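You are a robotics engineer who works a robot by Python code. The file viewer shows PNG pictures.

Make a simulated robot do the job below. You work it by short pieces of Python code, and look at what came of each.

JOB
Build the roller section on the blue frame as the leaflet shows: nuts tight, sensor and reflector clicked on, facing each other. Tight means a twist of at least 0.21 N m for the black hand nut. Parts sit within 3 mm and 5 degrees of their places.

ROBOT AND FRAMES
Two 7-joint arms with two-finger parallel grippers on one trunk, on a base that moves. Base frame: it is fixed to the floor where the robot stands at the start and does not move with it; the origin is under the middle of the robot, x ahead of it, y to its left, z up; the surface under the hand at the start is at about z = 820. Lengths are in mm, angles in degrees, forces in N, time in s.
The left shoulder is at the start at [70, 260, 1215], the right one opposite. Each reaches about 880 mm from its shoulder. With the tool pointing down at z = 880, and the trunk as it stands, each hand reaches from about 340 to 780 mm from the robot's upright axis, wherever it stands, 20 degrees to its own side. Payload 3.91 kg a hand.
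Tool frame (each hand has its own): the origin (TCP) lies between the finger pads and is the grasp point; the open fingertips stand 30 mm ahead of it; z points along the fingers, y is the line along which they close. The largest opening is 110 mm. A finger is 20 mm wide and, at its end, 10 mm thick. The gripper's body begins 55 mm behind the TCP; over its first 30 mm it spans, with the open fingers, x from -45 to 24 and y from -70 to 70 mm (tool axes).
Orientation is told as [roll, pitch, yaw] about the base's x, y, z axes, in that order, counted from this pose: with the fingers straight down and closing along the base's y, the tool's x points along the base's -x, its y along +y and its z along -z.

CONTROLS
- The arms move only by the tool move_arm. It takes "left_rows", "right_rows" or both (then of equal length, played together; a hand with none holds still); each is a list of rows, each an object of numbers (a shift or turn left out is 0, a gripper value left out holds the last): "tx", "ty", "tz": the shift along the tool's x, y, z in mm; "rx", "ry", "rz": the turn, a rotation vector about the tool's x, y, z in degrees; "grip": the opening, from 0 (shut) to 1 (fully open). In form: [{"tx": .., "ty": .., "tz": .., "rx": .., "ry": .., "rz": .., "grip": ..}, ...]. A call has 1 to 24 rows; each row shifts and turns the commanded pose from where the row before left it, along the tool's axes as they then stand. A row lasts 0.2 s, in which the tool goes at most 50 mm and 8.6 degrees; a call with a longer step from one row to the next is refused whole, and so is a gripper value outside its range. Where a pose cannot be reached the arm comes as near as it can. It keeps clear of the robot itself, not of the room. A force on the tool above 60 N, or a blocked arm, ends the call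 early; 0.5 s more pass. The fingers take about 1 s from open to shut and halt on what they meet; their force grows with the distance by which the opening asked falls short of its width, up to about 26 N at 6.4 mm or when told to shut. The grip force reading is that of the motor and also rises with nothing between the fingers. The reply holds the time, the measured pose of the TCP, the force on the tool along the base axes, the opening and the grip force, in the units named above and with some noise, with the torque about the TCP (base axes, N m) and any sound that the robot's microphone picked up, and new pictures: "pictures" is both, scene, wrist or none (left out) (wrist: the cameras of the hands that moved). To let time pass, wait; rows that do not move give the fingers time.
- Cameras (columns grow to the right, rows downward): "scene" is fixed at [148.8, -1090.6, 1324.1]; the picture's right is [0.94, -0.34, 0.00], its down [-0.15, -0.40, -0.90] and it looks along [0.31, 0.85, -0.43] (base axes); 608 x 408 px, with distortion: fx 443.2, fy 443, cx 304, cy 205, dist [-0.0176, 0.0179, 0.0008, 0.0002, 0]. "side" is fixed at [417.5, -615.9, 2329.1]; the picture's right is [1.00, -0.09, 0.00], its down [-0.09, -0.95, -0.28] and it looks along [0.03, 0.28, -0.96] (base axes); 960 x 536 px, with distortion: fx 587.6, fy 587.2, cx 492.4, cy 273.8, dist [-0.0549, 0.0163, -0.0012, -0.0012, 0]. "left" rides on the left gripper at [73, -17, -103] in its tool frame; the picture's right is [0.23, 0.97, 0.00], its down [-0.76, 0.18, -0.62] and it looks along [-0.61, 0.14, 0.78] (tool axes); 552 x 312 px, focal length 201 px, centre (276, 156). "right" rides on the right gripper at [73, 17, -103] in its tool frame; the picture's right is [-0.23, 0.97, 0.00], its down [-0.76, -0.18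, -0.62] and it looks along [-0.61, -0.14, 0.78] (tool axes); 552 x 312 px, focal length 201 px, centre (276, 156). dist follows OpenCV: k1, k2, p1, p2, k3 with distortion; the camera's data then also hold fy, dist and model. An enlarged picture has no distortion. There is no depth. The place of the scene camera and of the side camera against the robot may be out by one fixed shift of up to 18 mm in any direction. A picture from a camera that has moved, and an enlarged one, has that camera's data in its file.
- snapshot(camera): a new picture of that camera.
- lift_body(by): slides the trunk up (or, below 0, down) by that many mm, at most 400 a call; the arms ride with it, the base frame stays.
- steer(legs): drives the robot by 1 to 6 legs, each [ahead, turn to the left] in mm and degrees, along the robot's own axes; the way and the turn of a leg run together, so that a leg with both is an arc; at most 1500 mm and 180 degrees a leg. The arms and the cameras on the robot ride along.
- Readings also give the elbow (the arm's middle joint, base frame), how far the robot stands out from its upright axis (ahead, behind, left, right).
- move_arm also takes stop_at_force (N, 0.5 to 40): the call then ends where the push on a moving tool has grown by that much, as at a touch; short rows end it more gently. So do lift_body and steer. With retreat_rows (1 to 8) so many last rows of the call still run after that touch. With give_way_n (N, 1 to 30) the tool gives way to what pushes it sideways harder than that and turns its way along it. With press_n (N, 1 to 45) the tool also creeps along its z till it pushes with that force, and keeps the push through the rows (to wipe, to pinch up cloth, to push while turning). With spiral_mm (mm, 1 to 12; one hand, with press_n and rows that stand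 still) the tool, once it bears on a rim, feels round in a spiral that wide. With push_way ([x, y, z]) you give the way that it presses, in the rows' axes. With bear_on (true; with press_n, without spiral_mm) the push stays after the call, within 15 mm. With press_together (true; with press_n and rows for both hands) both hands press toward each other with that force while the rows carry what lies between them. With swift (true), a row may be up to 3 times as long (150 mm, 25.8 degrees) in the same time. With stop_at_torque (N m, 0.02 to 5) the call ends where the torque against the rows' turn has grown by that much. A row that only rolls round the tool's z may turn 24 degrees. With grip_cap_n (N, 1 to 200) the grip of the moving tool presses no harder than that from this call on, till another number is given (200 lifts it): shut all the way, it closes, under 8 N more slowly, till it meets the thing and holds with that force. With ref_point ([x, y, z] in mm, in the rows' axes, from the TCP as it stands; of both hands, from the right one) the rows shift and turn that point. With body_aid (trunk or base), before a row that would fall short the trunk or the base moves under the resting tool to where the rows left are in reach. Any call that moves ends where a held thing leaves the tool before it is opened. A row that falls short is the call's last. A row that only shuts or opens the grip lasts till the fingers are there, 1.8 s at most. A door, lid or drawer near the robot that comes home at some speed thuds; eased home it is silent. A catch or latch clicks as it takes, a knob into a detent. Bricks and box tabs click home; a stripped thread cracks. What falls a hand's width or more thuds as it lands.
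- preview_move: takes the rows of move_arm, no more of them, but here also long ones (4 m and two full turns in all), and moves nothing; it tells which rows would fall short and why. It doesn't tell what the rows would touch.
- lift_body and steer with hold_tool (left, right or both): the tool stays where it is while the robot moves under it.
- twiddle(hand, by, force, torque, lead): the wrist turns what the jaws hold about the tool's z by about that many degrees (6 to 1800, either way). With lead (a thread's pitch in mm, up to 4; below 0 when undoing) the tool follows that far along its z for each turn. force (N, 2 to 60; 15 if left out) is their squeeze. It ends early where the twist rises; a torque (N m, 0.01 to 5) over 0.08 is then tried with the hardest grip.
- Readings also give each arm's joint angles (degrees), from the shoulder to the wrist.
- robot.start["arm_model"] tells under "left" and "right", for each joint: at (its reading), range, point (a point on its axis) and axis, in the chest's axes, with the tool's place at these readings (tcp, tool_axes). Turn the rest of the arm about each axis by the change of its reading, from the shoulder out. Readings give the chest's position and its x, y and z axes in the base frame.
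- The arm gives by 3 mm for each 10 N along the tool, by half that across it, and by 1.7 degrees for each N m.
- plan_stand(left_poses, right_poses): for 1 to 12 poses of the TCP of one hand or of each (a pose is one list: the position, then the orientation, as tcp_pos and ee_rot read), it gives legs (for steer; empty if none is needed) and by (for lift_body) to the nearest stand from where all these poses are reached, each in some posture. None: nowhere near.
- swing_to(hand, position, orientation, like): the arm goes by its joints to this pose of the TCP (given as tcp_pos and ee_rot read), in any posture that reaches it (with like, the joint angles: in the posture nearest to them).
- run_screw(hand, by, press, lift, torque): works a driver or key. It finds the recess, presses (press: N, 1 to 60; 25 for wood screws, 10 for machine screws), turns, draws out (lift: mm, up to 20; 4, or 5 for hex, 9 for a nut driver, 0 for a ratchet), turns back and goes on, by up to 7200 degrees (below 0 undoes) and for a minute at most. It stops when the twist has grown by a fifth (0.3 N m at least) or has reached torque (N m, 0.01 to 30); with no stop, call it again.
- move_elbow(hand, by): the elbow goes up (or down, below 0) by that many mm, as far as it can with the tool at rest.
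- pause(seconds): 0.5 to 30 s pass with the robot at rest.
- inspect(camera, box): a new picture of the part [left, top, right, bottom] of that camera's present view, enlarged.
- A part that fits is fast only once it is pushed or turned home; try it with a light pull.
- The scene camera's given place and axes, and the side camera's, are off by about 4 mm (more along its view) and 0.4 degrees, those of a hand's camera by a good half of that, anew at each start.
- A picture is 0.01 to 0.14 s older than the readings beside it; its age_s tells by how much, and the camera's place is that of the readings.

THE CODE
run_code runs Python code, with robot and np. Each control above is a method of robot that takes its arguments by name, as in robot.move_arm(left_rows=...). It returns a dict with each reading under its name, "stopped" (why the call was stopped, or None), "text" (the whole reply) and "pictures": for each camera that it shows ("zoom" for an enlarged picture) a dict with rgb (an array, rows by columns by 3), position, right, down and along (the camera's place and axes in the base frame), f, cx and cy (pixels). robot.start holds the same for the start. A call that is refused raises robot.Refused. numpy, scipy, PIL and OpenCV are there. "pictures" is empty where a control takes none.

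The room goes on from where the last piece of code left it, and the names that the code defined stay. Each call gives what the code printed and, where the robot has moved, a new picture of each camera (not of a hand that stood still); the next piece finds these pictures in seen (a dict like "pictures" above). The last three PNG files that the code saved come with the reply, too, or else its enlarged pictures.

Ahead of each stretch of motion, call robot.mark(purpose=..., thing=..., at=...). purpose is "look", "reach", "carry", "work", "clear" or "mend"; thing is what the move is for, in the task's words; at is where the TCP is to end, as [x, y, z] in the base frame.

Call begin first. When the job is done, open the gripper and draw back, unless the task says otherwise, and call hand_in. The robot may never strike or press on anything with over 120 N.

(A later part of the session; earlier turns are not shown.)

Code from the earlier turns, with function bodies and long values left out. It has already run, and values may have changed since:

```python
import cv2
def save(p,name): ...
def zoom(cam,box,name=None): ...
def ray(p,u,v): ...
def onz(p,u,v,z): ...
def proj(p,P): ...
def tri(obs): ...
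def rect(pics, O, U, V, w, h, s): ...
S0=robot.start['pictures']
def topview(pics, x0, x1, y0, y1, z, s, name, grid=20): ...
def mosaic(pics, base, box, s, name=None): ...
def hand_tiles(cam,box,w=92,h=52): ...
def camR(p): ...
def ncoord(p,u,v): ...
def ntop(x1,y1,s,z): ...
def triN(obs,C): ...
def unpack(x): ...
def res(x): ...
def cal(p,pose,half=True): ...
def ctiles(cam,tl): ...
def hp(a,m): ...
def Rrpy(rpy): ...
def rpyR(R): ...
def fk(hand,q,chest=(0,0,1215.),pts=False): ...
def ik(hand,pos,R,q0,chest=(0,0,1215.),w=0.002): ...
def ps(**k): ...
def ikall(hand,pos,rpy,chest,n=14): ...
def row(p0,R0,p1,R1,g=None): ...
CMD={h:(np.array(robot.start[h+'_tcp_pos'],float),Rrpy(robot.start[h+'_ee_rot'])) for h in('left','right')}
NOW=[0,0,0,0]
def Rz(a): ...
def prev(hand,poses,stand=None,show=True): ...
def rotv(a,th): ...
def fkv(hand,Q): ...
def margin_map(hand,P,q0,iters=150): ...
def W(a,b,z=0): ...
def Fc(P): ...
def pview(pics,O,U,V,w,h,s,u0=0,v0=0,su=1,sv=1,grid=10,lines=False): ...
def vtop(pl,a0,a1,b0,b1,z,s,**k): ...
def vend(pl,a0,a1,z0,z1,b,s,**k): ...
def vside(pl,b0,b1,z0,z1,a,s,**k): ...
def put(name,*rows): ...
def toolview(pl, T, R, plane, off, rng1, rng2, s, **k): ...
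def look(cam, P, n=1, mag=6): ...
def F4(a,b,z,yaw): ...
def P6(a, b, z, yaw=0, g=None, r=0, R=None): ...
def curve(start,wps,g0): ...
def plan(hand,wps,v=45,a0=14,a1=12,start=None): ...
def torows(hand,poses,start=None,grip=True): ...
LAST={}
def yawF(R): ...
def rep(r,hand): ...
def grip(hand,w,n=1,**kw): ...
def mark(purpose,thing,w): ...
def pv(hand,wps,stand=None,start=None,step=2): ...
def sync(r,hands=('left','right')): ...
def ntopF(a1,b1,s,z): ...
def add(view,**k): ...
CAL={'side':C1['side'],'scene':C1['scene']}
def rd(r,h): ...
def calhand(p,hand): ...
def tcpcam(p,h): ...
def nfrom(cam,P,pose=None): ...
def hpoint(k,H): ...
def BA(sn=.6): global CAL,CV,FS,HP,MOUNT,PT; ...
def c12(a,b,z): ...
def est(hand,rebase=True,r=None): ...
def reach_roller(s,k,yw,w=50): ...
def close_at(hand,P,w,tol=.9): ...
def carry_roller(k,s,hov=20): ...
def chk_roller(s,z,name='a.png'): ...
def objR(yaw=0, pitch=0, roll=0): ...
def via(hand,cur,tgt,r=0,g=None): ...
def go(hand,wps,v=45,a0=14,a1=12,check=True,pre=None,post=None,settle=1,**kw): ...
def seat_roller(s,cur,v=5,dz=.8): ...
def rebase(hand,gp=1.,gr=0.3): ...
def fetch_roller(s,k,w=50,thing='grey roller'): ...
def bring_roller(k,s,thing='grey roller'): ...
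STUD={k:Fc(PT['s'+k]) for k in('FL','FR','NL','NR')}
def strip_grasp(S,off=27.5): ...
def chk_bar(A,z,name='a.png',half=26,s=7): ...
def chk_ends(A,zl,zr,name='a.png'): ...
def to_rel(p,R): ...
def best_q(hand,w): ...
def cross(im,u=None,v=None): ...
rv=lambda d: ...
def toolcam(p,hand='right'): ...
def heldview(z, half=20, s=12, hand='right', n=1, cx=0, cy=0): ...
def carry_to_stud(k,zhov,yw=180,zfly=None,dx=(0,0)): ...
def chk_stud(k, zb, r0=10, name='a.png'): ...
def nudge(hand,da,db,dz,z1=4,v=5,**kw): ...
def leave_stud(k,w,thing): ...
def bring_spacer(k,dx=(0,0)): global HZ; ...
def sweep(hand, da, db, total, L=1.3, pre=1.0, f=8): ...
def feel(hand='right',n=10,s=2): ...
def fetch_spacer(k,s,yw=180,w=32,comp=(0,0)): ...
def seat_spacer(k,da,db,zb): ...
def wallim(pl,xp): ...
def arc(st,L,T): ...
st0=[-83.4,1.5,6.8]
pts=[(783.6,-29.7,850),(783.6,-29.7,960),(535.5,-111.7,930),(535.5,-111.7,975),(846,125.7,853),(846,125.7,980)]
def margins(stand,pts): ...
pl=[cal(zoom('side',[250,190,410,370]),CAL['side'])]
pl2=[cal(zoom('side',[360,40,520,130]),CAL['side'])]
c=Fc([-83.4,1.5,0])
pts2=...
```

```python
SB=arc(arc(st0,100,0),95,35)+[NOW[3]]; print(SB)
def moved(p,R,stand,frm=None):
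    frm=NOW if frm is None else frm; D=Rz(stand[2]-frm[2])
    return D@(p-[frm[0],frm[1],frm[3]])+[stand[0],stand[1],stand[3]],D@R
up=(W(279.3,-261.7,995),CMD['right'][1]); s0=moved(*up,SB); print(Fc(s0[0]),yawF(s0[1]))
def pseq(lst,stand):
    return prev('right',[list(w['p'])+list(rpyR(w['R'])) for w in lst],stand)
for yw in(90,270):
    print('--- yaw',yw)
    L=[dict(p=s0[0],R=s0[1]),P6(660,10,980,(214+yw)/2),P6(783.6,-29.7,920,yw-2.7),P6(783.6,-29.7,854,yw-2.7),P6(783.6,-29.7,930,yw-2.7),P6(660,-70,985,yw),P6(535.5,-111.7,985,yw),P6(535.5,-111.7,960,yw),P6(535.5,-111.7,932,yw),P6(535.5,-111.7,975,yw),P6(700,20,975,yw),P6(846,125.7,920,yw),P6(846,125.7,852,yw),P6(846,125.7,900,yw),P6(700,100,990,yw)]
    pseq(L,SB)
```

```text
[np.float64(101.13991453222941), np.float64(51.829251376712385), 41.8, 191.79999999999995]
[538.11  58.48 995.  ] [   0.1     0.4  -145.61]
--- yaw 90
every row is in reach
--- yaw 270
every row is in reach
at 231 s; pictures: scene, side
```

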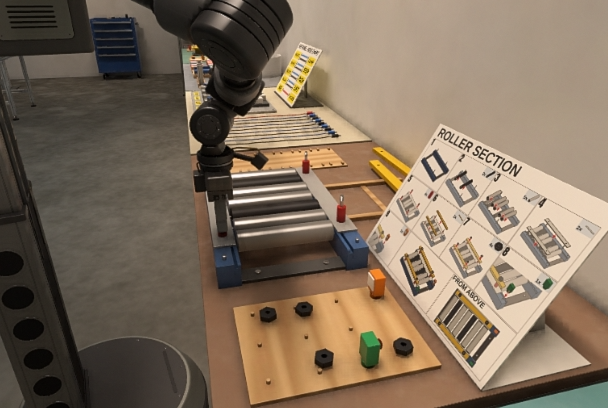

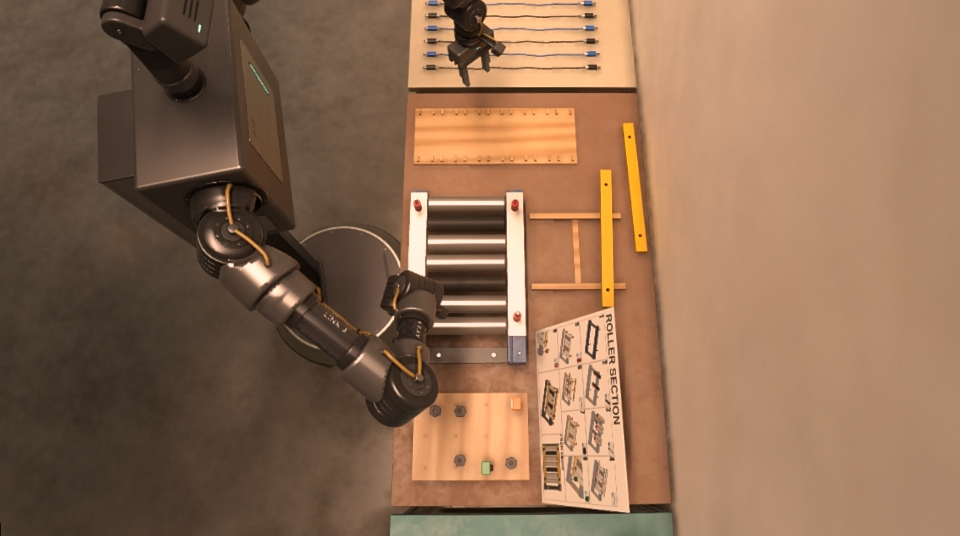

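```python
w0=leave_stud('NR',36,'red spacer'); w0[0]['p'][2]=995; w0[0]['r']=0
mark('clear','red spacer',w0[0]); r=go('right',w0,settle=0)
mark('reach','yellow rail',s0[0])
r=robot.steer(legs=[[100,0],[95,35]]); sync(r); rep(r,'right')
```

```text
right t 231.8 at [ 279.3  -261.49  920.9 ] rot [  0.1    0.4  179.27] err [ 0.21 -0.08 -0.1 ] F [0.5, 0.9, 0.5] M [-0.01, 0.0, 0.0] w 35.6 0.1 q [63.9, 52.3, -111.7, 123.3, -60.3, -36.0, -13.1] chest z 1407.2
   ['left_mean force: [-0.03, -0.07, -0.34]', 'right_mean force: [-0.04, 0.28, -0.14]', "right joints allow a turn about the tool's z of: [180.0, -160.0]"]
  est [ 279.54 -261.57  920.59] [ -0.02   0.3  179.23] cam-read [ 0.48 -0.18 -0.61] est-cmd [ 0.45 -0.17 -0.41] [-0.12 -0.1  -0.04]
right t 233.3 at [ 278.54 -259.65  993.3 ] rot [  0.     0.2  179.87] err [-1.    1.93 -1.7 ] F [0.4, 0.4, -0.1] M [-0.01, 0.0, 0.01] w 35.6 0.0 q [73.6, 53.5, -110.3, 135.2, -72.1, -30.6, 0.4] chest z 1407.2
   ["right joints allow a turn about the tool's z of: [170.0, -170.0]"]
stand [106.   49.2  42.  192.4] [106.9, 47.3, 41.9] None
right t 236.8 at [541.83  60.07 992.3 ] rot [   0.     -0.2  -144.83] err [0. 0. 0.] F [-0.5, -0.2, 0.0] M [0.0, 0.02, -0.03] w 35.6 0.1 q [73.7, 53.4, -110.2, 135.0, -72.2, -30.1, 0.3] chest z 1407.4
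at 237 s; pictures: scene, right, left, side
```

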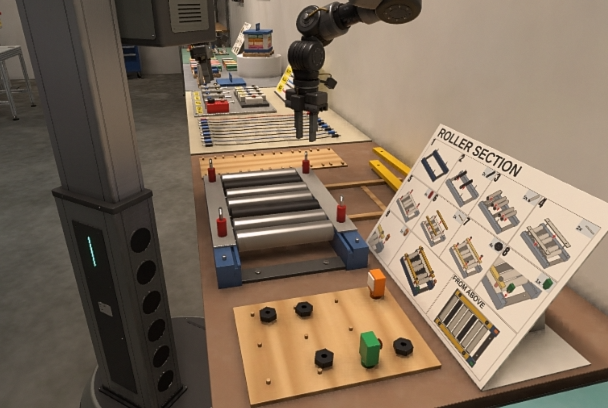

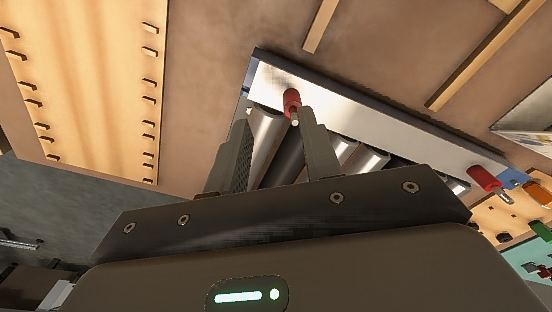

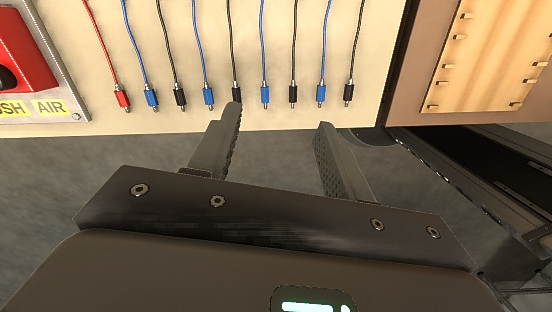

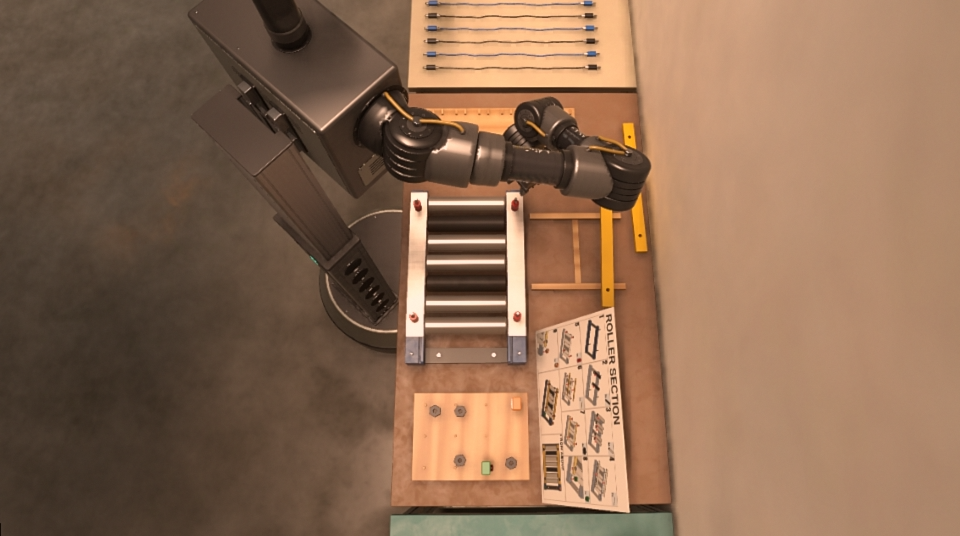

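```python
def handlook(P,hand='right',n=1):
    base=calhand(robot.snapshot(camera=hand)['pictures'][hand],hand); out=[]
    for p in np.atleast_2d(P):
        (u,v),_=proj(base,p); l=float(np.clip(u-46,0,552-92));t=float(np.clip(v-26,0,312-52))
        for _ in range(n): out.append(calhand(zoom(hand,[l,t,l+92,t+52]),hand))
    return out
ims=[]
for k in('FL','FR'):
    A,B,_=STUD[k]; tl=handlook(W(A,B,936.4),n=3); ims.append(cross(vtop(tl,A-15,A+15,B-15,B+15,936.4,14,grid=5)))
pl=look('side',[W(776.6,-180.3,845),W(783,-30,845)],n=2)
ims.append(cross(vtop(pl,776.6-30,776.6+30,-180.3-50,-180.3+50,845,7,grid=5)))
put('a.png',ims); print(LAST['r']['right_elbow'])
```

```text
[695.7, -153.6, 1325.5]
at 237 s; pictures: a.png
```

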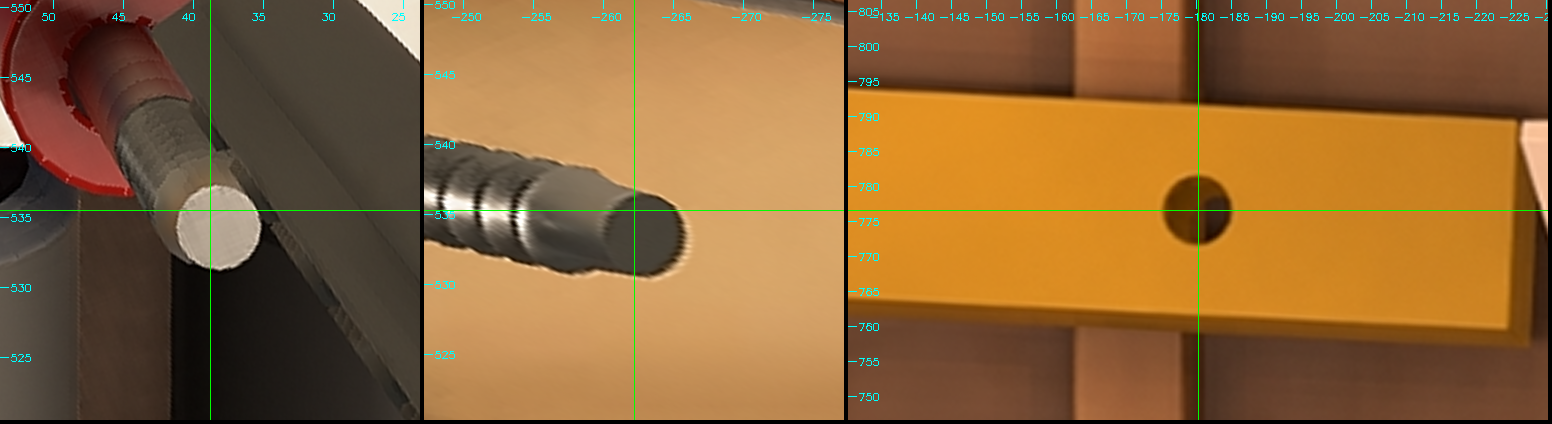

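```python
Y1=(783.6,-29.7); yw1=270-2.67
rebase('right',.5,.5)
mark('reach','yellow rail',P6(*Y1,854))
r=go('right',[P6(740,-14,975,258,g=52,r=60),P6(*Y1,925,yw1,g=52,r=20),P6(*Y1,888,yw1,g=52)])
T,R=est('right',False)
tl=handlook([W(783.6,-29.7,845),W(785,10,845),W(786,35,845)])
put('a.png',[cross(vtop(tl,783.6-40,783.6+40,-29.7-70,-29.7+70,845,7,grid=5))])
```

```text
est [541.17  60.36 992.35] [  -0.01   -0.14 -144.82] cam-read [-1.32  0.59  0.1 ] est-cmd [-0.66  0.3   0.05] [-0.01  0.06  0.01]
right t 239.4 at [783.66 -29.02 887.1 ] rot [  0.1    0.1  -92.73] err [ 0.06  0.68 -0.9 ] F [-1.4, 0.2, 0.4] M [0.01, 0.02, -0.01] w 51.8 0.0 q [66.2, 64.4, -112.2, 80.1, -45.3, -3.2, -113.8] chest z 1406.0
   ["right joints allow a turn about the tool's z of: [300.0, -70.0]"]
  est [783.51 -28.73 887.88] [  0.06   0.06 -92.76] cam-read [-0.3   0.58  1.56] est-cmd [-0.09  0.97 -0.12] [ 0.06  0.06 -0.09]
at 239 s; pictures: scene, right, side, a.png
```

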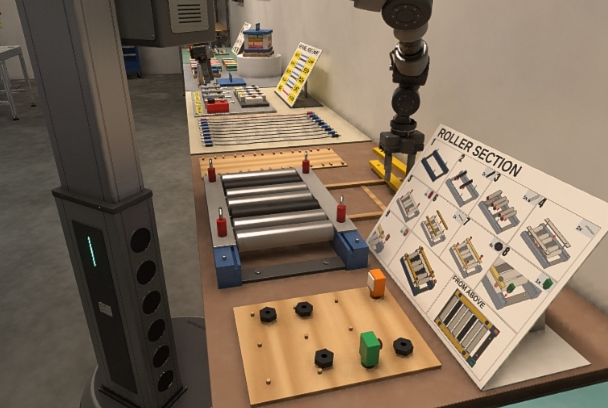

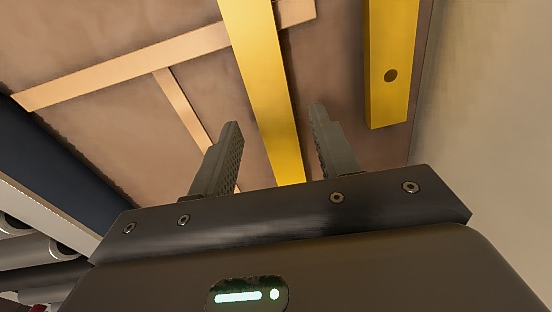

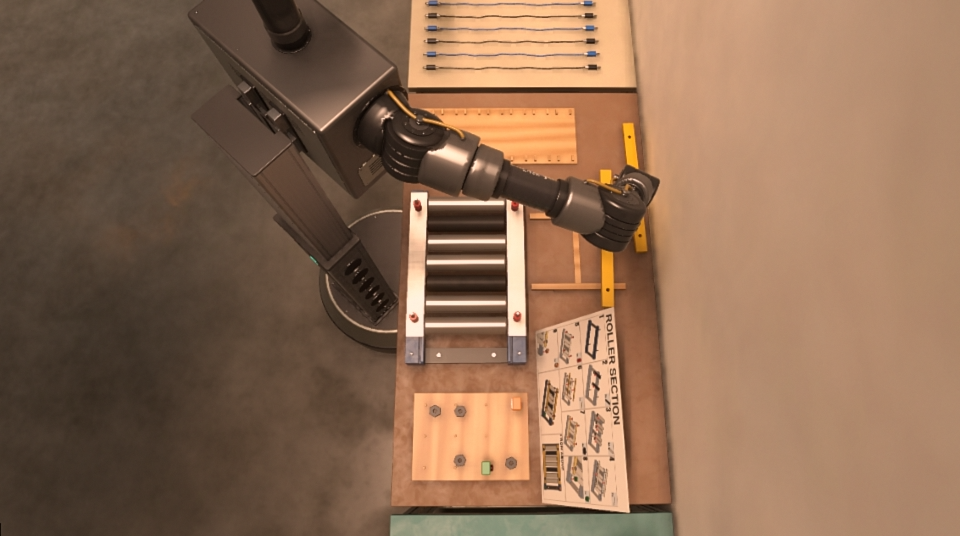

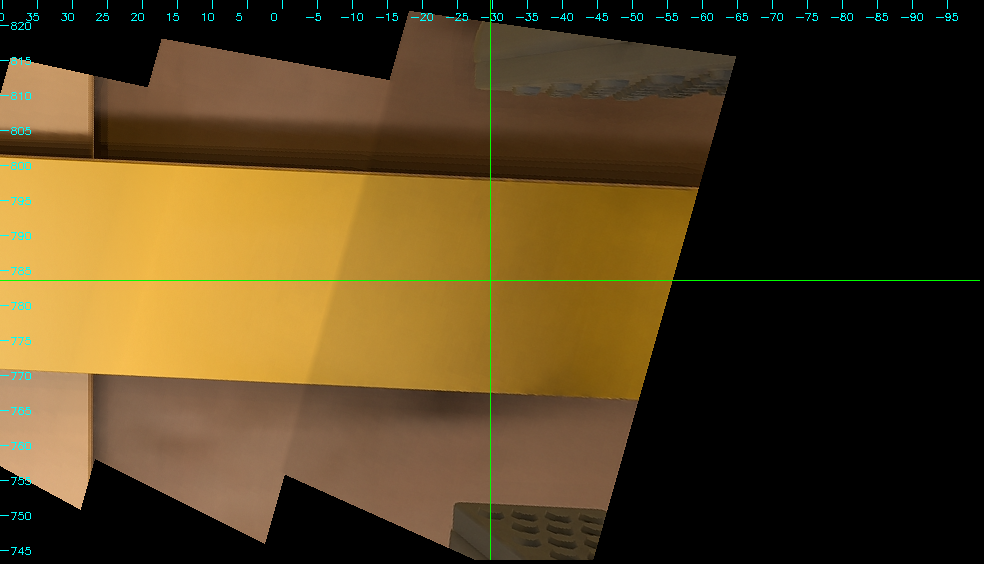

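```python
rebase('right',1,.5)
r=go('right',[P6(783.1,-29.7,854.5,yw1)],post=0)
T,R=est('right',False); G1=(Fc(T),yawF(R))
pl=look('side',[W(776.6,-180.3,845),W(790.7,120.9,845)],n=2)
put('a.png',[cross(vtop(pl,790.7-30,790.7+30,120.9-50,120.9+50,845,7,grid=5)),cross(vtop(pl,776.6-30,776.6+30,-180.3-50,-180.3+50,845,7,grid=5))])
```

```text
est [783.51 -28.73 887.88] [  0.06   0.06 -92.76] cam-read [-0.3   0.58  1.56] est-cmd [-0.09  0.97 -0.12] [ 0.06  0.06 -0.09]
right t 241.0 at [783.24 -31.16 856.7 ] rot [  0.1    0.1  -92.83] err [ 0.14 -1.46  2.2 ] F [-0.9, -0.2, 1.5] M [0.03, -0.02, -0.01] w 29.5 26.0 q [62.0, 61.2, -112.4, 74.7, -41.3, -1.7, -114.7] chest z 1406.0
   ['left_mean force: [0.1, 0.14, 0.5]', 'right_mean force: [0.26, -0.14, 0.05]', "right joints allow a turn about the tool's z of: [310.0, -70.0]"]
  est [782.88 -29.91 856.33] [  0.08   0.06 -92.78] cam-read [-0.73  2.51 -0.75] est-cmd [-0.22 -0.21  1.83] [ 0.08  0.06 -0.11]
at 241 s; pictures: scene, right, side, a.png
```

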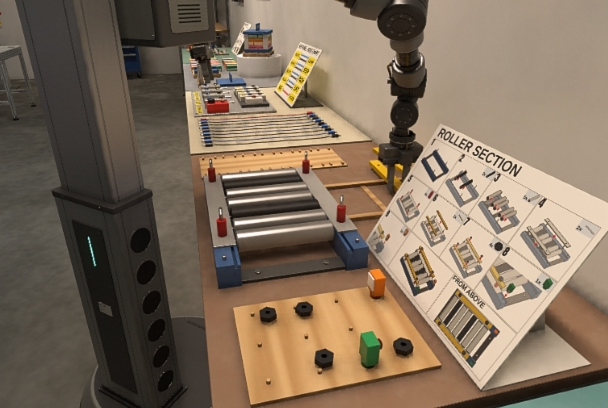

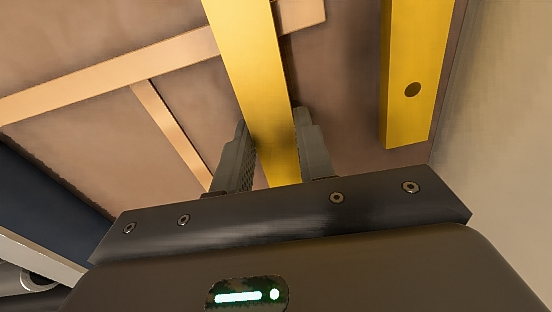

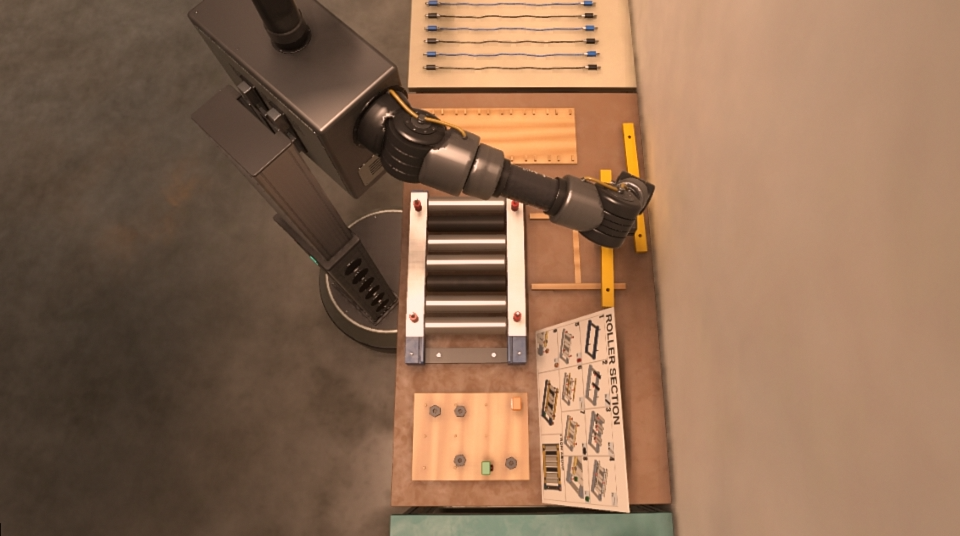

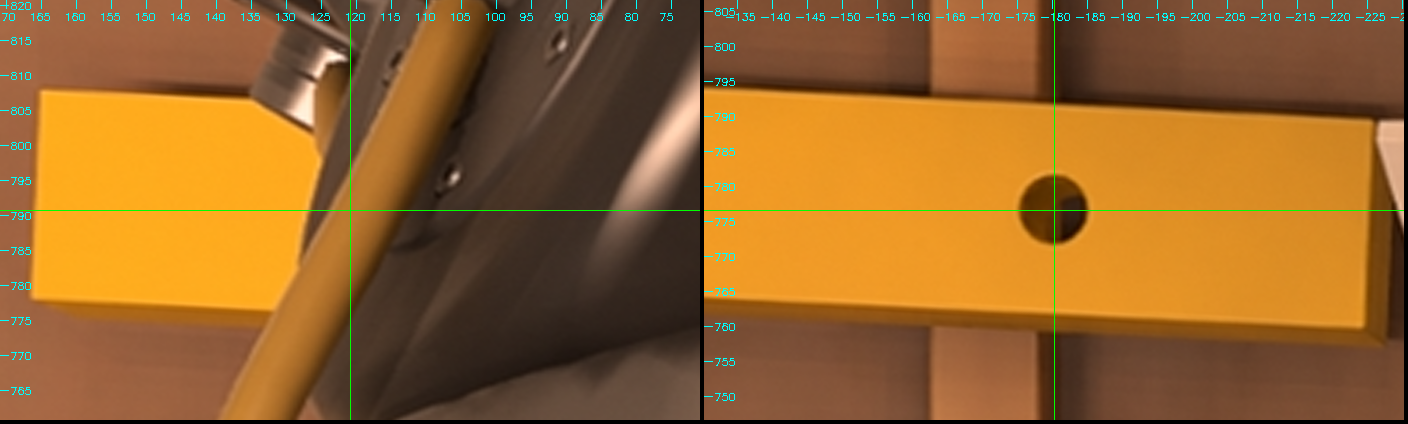

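```python
CMD['right']=(T,R); cur=((783.6,-29.7,845.),objR(-2.67))
wps=[via('right',cur,((783.6,-29.7,915),objR(-2.67)),r=40),via('right',cur,((640,-62,982),objR(-1.0)),r=70),via('right',cur,((535.5,-111.7,982),objR(-.07)),r=14),via('right',cur,((535.5,-111.7,953.5),objR(-.07)))]
mark('carry','yellow rail',via('right',cur,((535.5,-111.7,922.8),objR(-.07))))
r=go('right',wps,v=40)
T,R=est('right',False)
chk_bar(535.5,953.5,'a.png')
chk_ends(535.5,947,947,'b.png')
```

```text
right t 243.9 at [ 533.82 -112.07  963.3 ] rot [  0.3   -0.1  -90.13] err [-0.97 -0.13 -1.53] F [0.1, 0.1, -0.5] M [-0.02, -0.02, -0.01] w 29.5 25.8 q [56.6, 84.8, -115.1, 136.1, -43.5, -40.6, -98.8] chest z 1406.0
   ["right joints allow a turn about the tool's z of: [270.0, -70.0]"]
  est [ 533.6  -111.73  963.76] [  0.24  -0.12 -90.11] cam-read [-0.43  0.68  0.92] est-cmd [-1.19  0.21 -1.07] [ 0.16 -0.18  0.07]
at 244 s; pictures: scene, right, side, a.png, b.png
```

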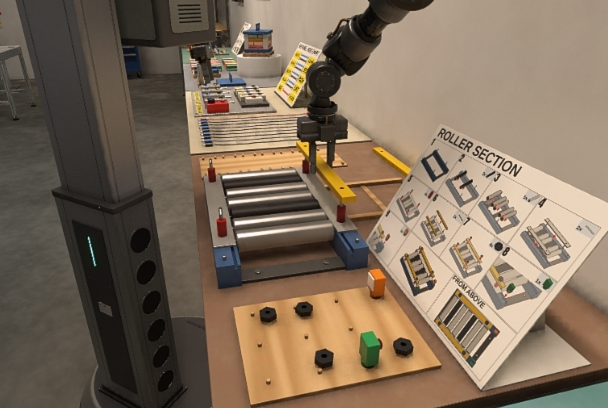

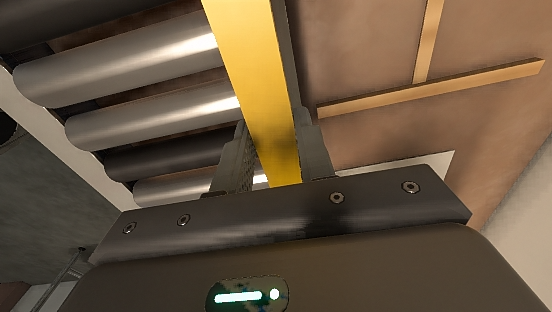

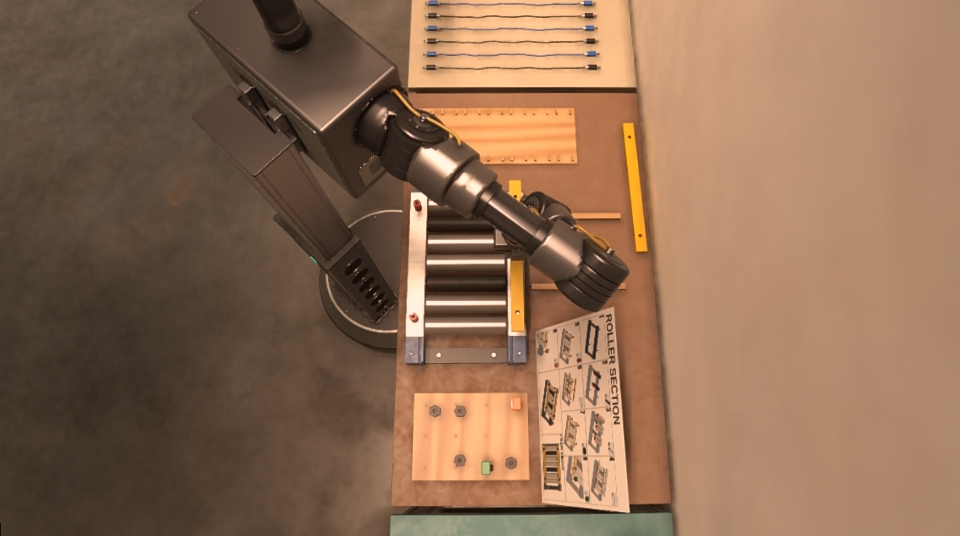

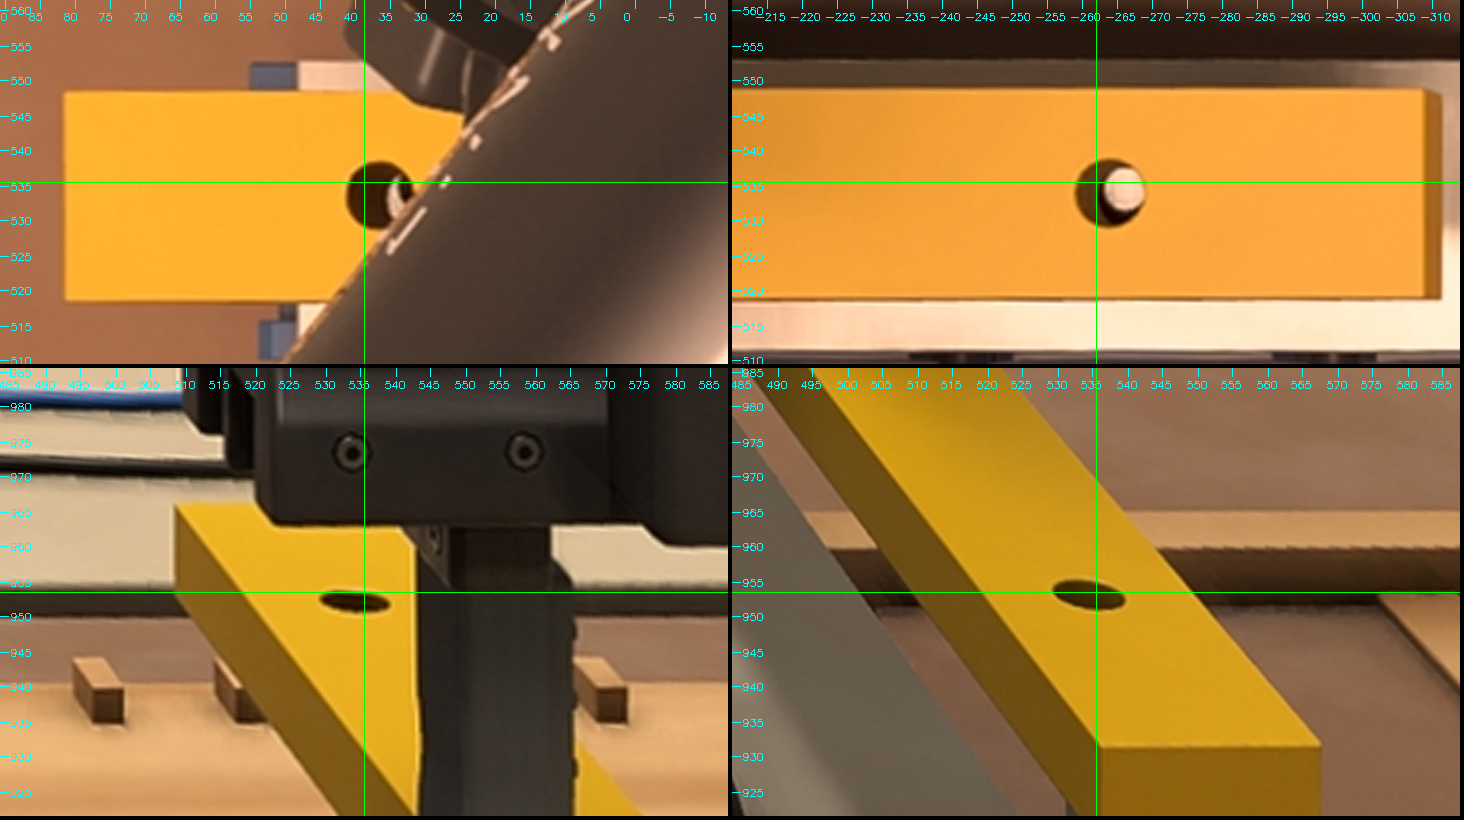

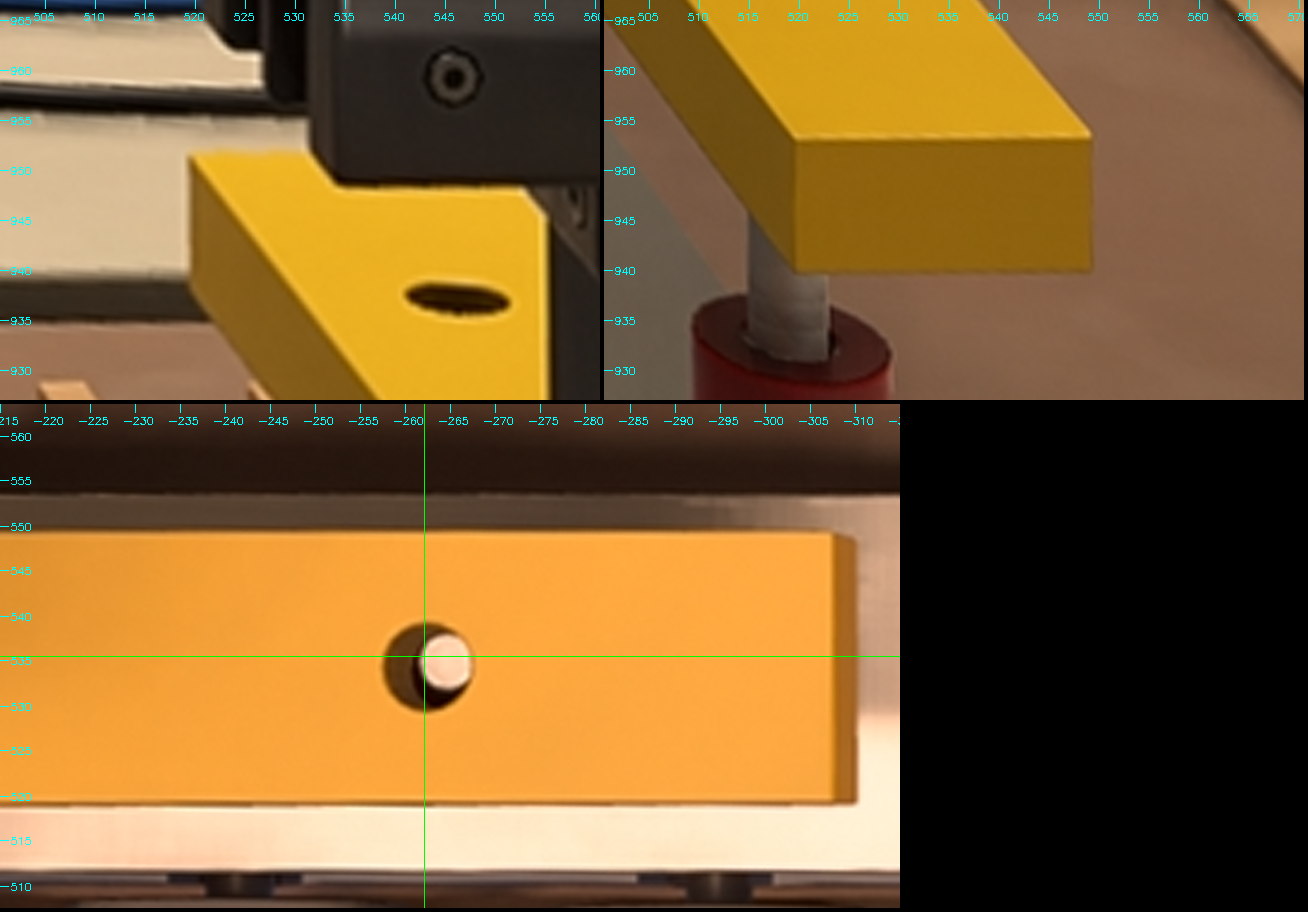

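```python
CMD['right']=(T,R)
cur=((533.75,-113.75,953.4),objR(0.06,0,-0.23))
tg=lambda z,da=0,db=0:((535.52+da,-111.7+db,z),objR(-.07))
r=go('right',[via('right',cur,tg(951),r=1.5),via('right',cur,tg(942))],v=5,a0=3,a1=4,stop_at_force=4)
def chk_holes(A,z,name='a.png',keys=('FL','FR')):
    top=[];end=[]
    for k in keys:
        a,b,_=STUD[k]
        top.append(cross(vtop(look('side',W(a,b,z),n=3),a-18,a+18,b-22,b+22,z,16,grid=2)))
        end.append(cross(vend(look('scene',W(a,b,z),n=3),a-22,a+22,z-12,z+12,b,16,grid=2)))
    put(name,top,end)
STUD['FL']=(535.7,38.8,STUD['FL'][2])
T,R=est('right',False); chk_holes(535.5,942)
```

```text
right t 245.1 at [ 536.   -110.68  952.9 ] rot [  0.3   -0.2  -90.23] err [ 0.63 -0.96  0.53] F [0.8, -0.4, -2.0] M [-0.02, 0.01, -0.05] w 29.5 26.1 q [59.7, 83.3, -120.4, 133.9, -40.1, -40.5, -100.5] chest z 1407.1
   ["right joints allow a turn about the tool's z of: [270.0, -70.0]"]
  est [ 535.61 -110.43  953.24] [  0.25  -0.2  -90.24] cam-read [-0.79  0.5   0.69] est-cmd [ 0.23 -0.7   0.88] [ 0.01 -0.31  0.  ]
at 245 s; pictures: scene, right, side, a.png
```

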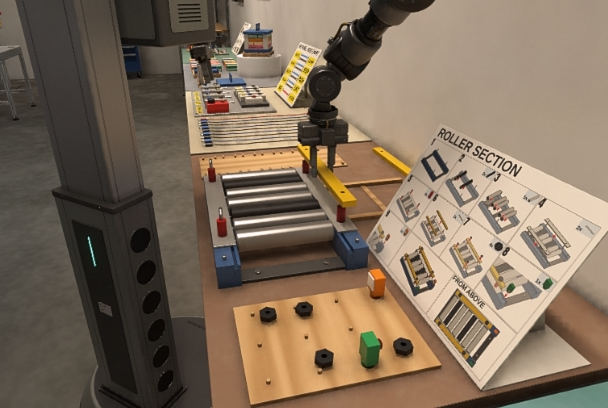

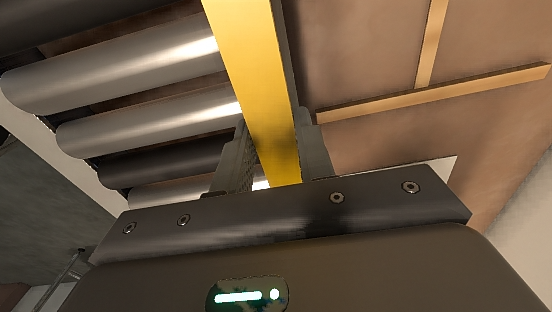

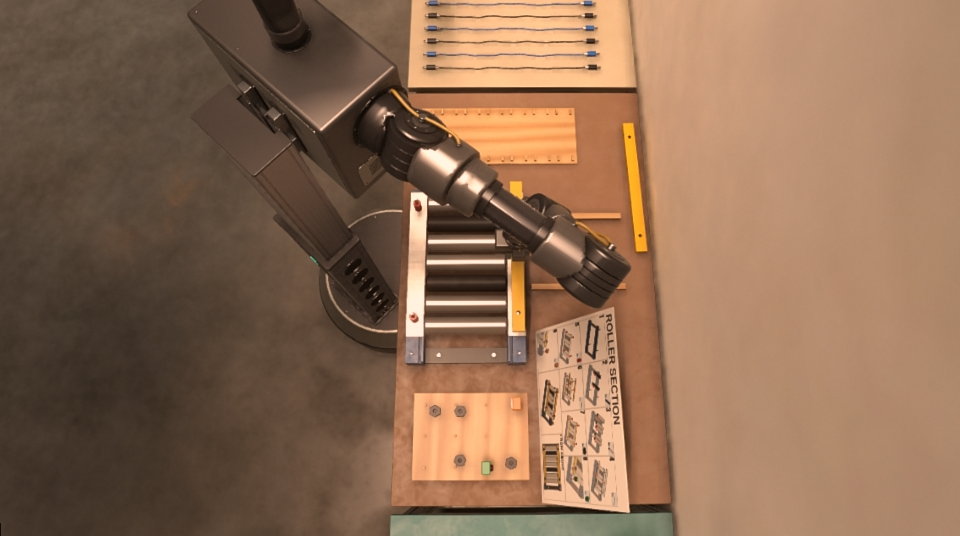

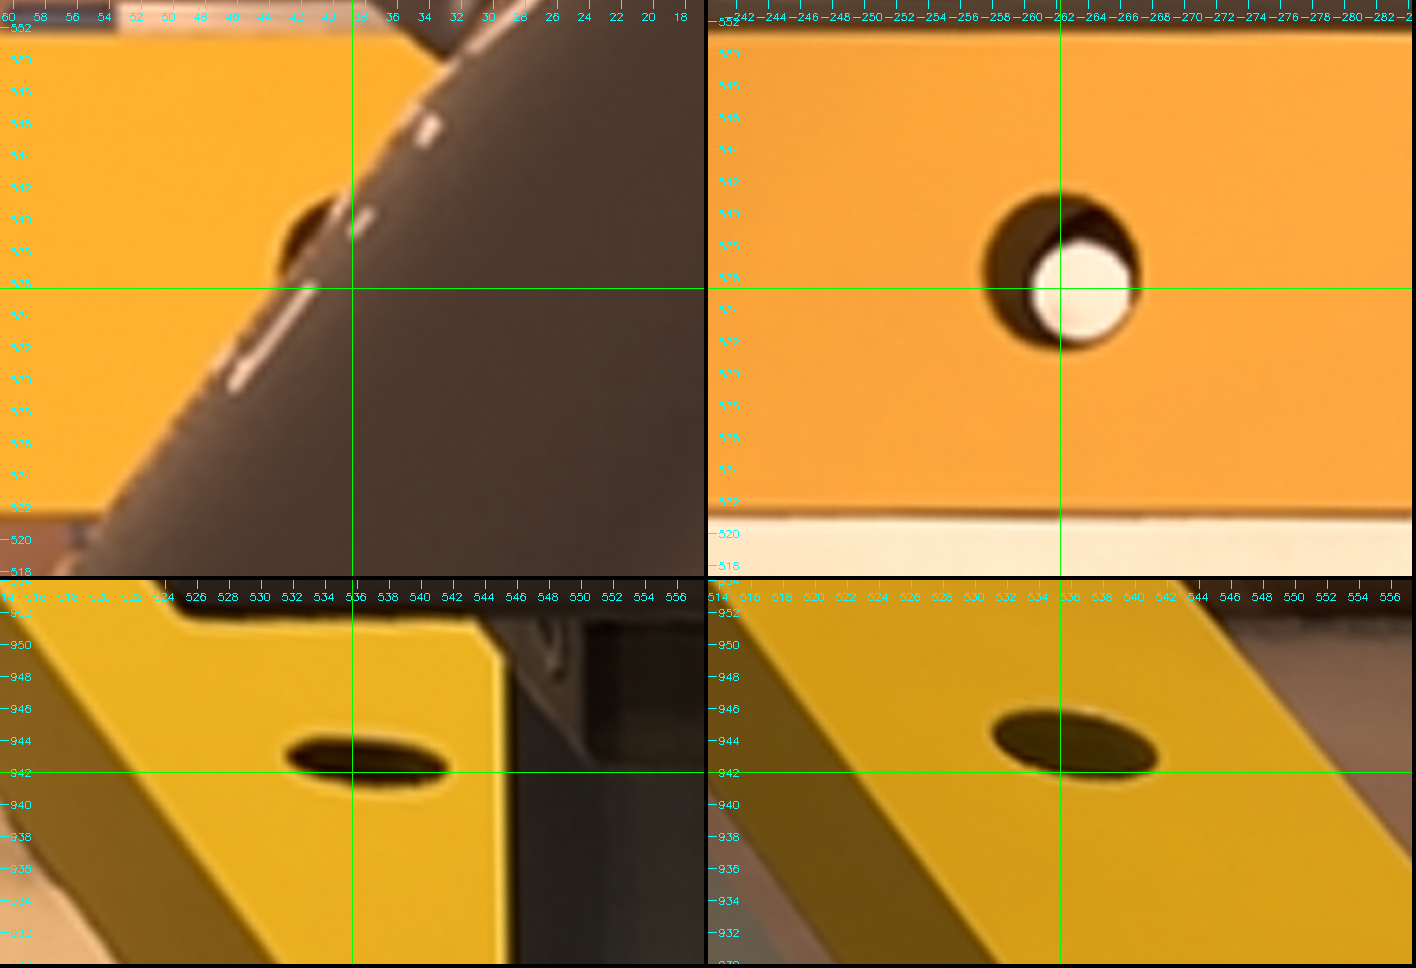

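```python
r=nudge('right',-0.9,0.5,-3.8,z1=2,v=2,stop_at_force=4)
T,R=est('right',False); chk_holes(535.5,939.5)
```

```text
right t 246.0 at [ 535.9  -110.69  950.3 ] rot [ -0.1    0.4  -90.23] err [ 1.43 -1.46  1.73] F [0.5, -0.3, -1.1] M [-0.05, 0.0, -0.03] w 29.5 26.1 q [59.1, 83.3, -120.4, 133.2, -38.4, -39.8, -101.9] chest z 1407.1
   ["right joints allow a turn about the tool's z of: [270.0, -70.0]"]
  est [ 536.2  -110.53  950.47] [ -0.11   0.4  -90.22] cam-read [0.6  0.32 0.33] est-cmd [ 1.73 -1.3   1.9 ] [-0.35  0.29  0.02]
at 246 s; pictures: scene, right, side, a.png
```

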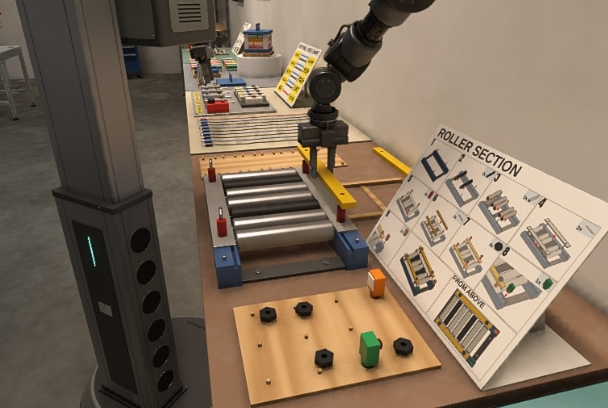

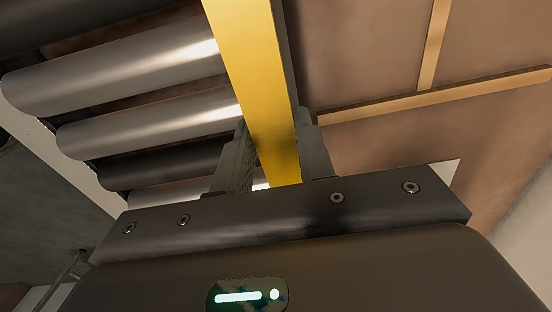

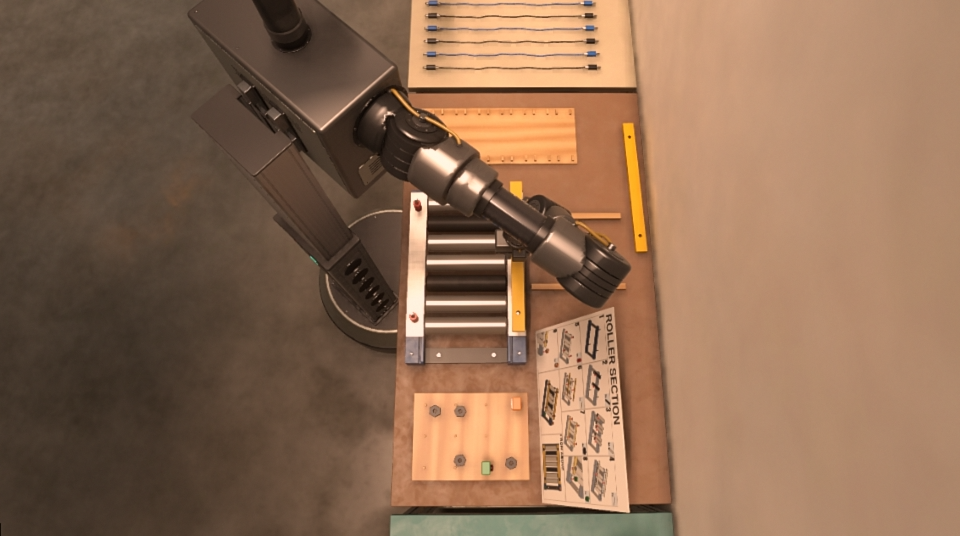

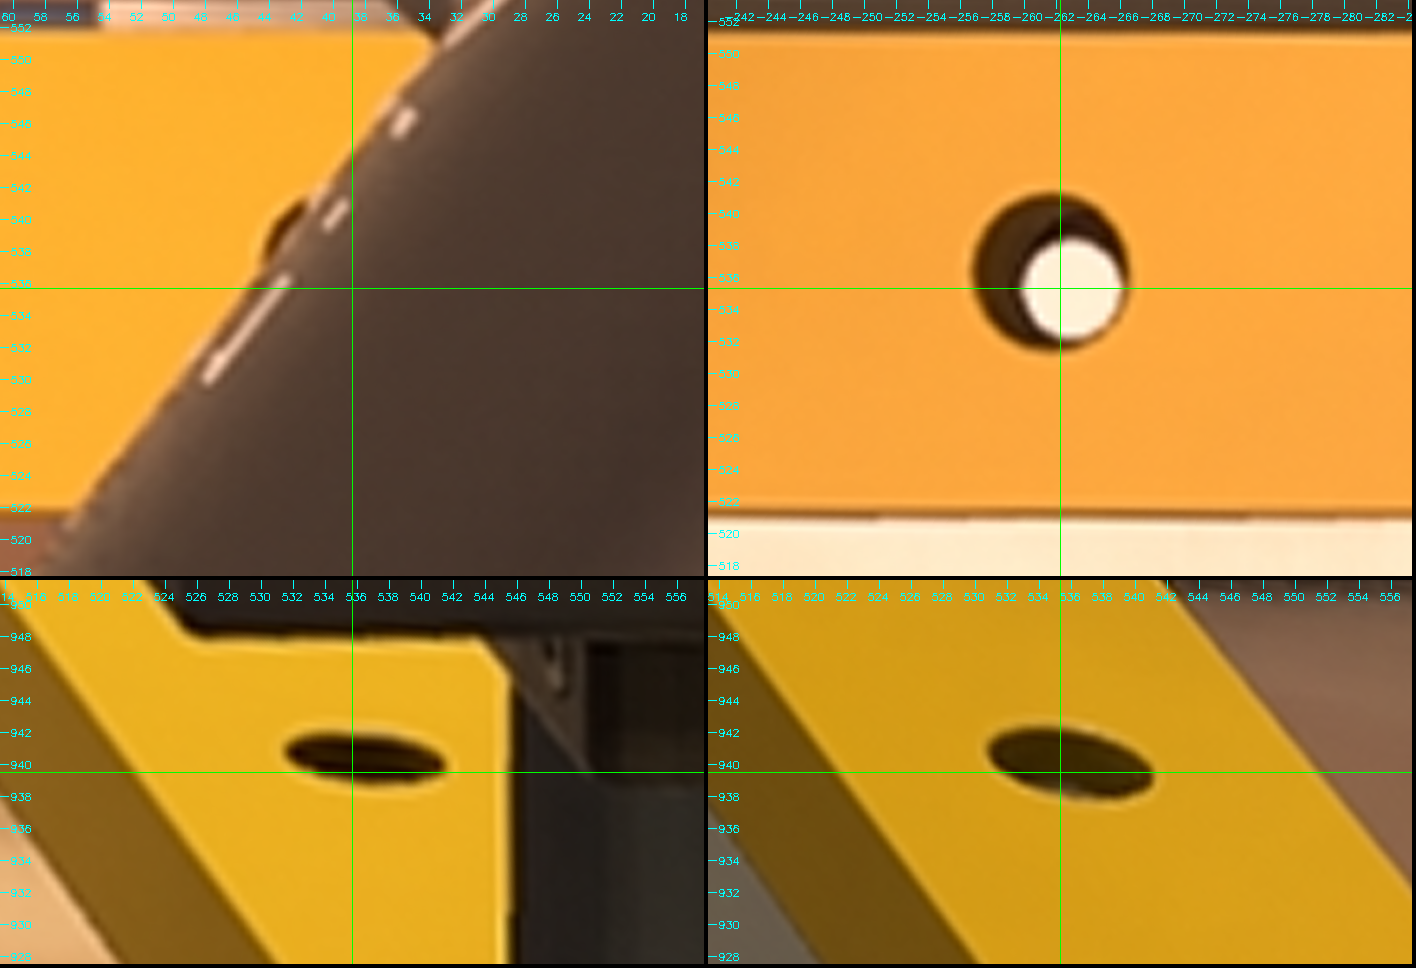

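```python
r=nudge('right',-0.9,-0.1,-6.5,z1=1.2,v=1.2,stop_at_force=3,settle=0)
if not r['stopped'] and abs(r['right_moment'][0])<.15 and r['right_ft_force'][2]<2.5:
    r=nudge('right',0,0,-12,v=4,stop_at_force=4)
T,R=est('right',False); chk_holes(535.5,T[2]-10.3)
```

```text
right t 247.3 at [ 535.98 -111.59  947.6 ] rot [  0.     0.2  -90.13] err [ 2.4  -2.26  5.53] F [-0.1, 0.1, -0.6] M [0.0, 0.04, 0.04] w 29.5 26.1 q [58.8, 83.0, -120.4, 132.9, -38.4, -39.8, -101.9] chest z 1407.1
STOPPED stopped in row 4 (right hand): the force on the tool changed by as much as was asked; the commanded pose now lies on the row's line, as far along as the tool got
   ["right joints allow a turn about the tool's z of: [270.0, -70.0]", "stopped in row 4 (right hand): the force on the tool changed by as much as was asked; the commanded pose now lies on the row's line, as far along as the tool got"]
  est [ 536.   -110.79  947.8 ] [ -0.09   0.2  -90.13] cam-read [0.04 1.6  0.4 ] est-cmd [0.02 0.8  0.2 ] [-0.09 -0.    0.  ]
at 247 s; pictures: scene, side, a.png
```

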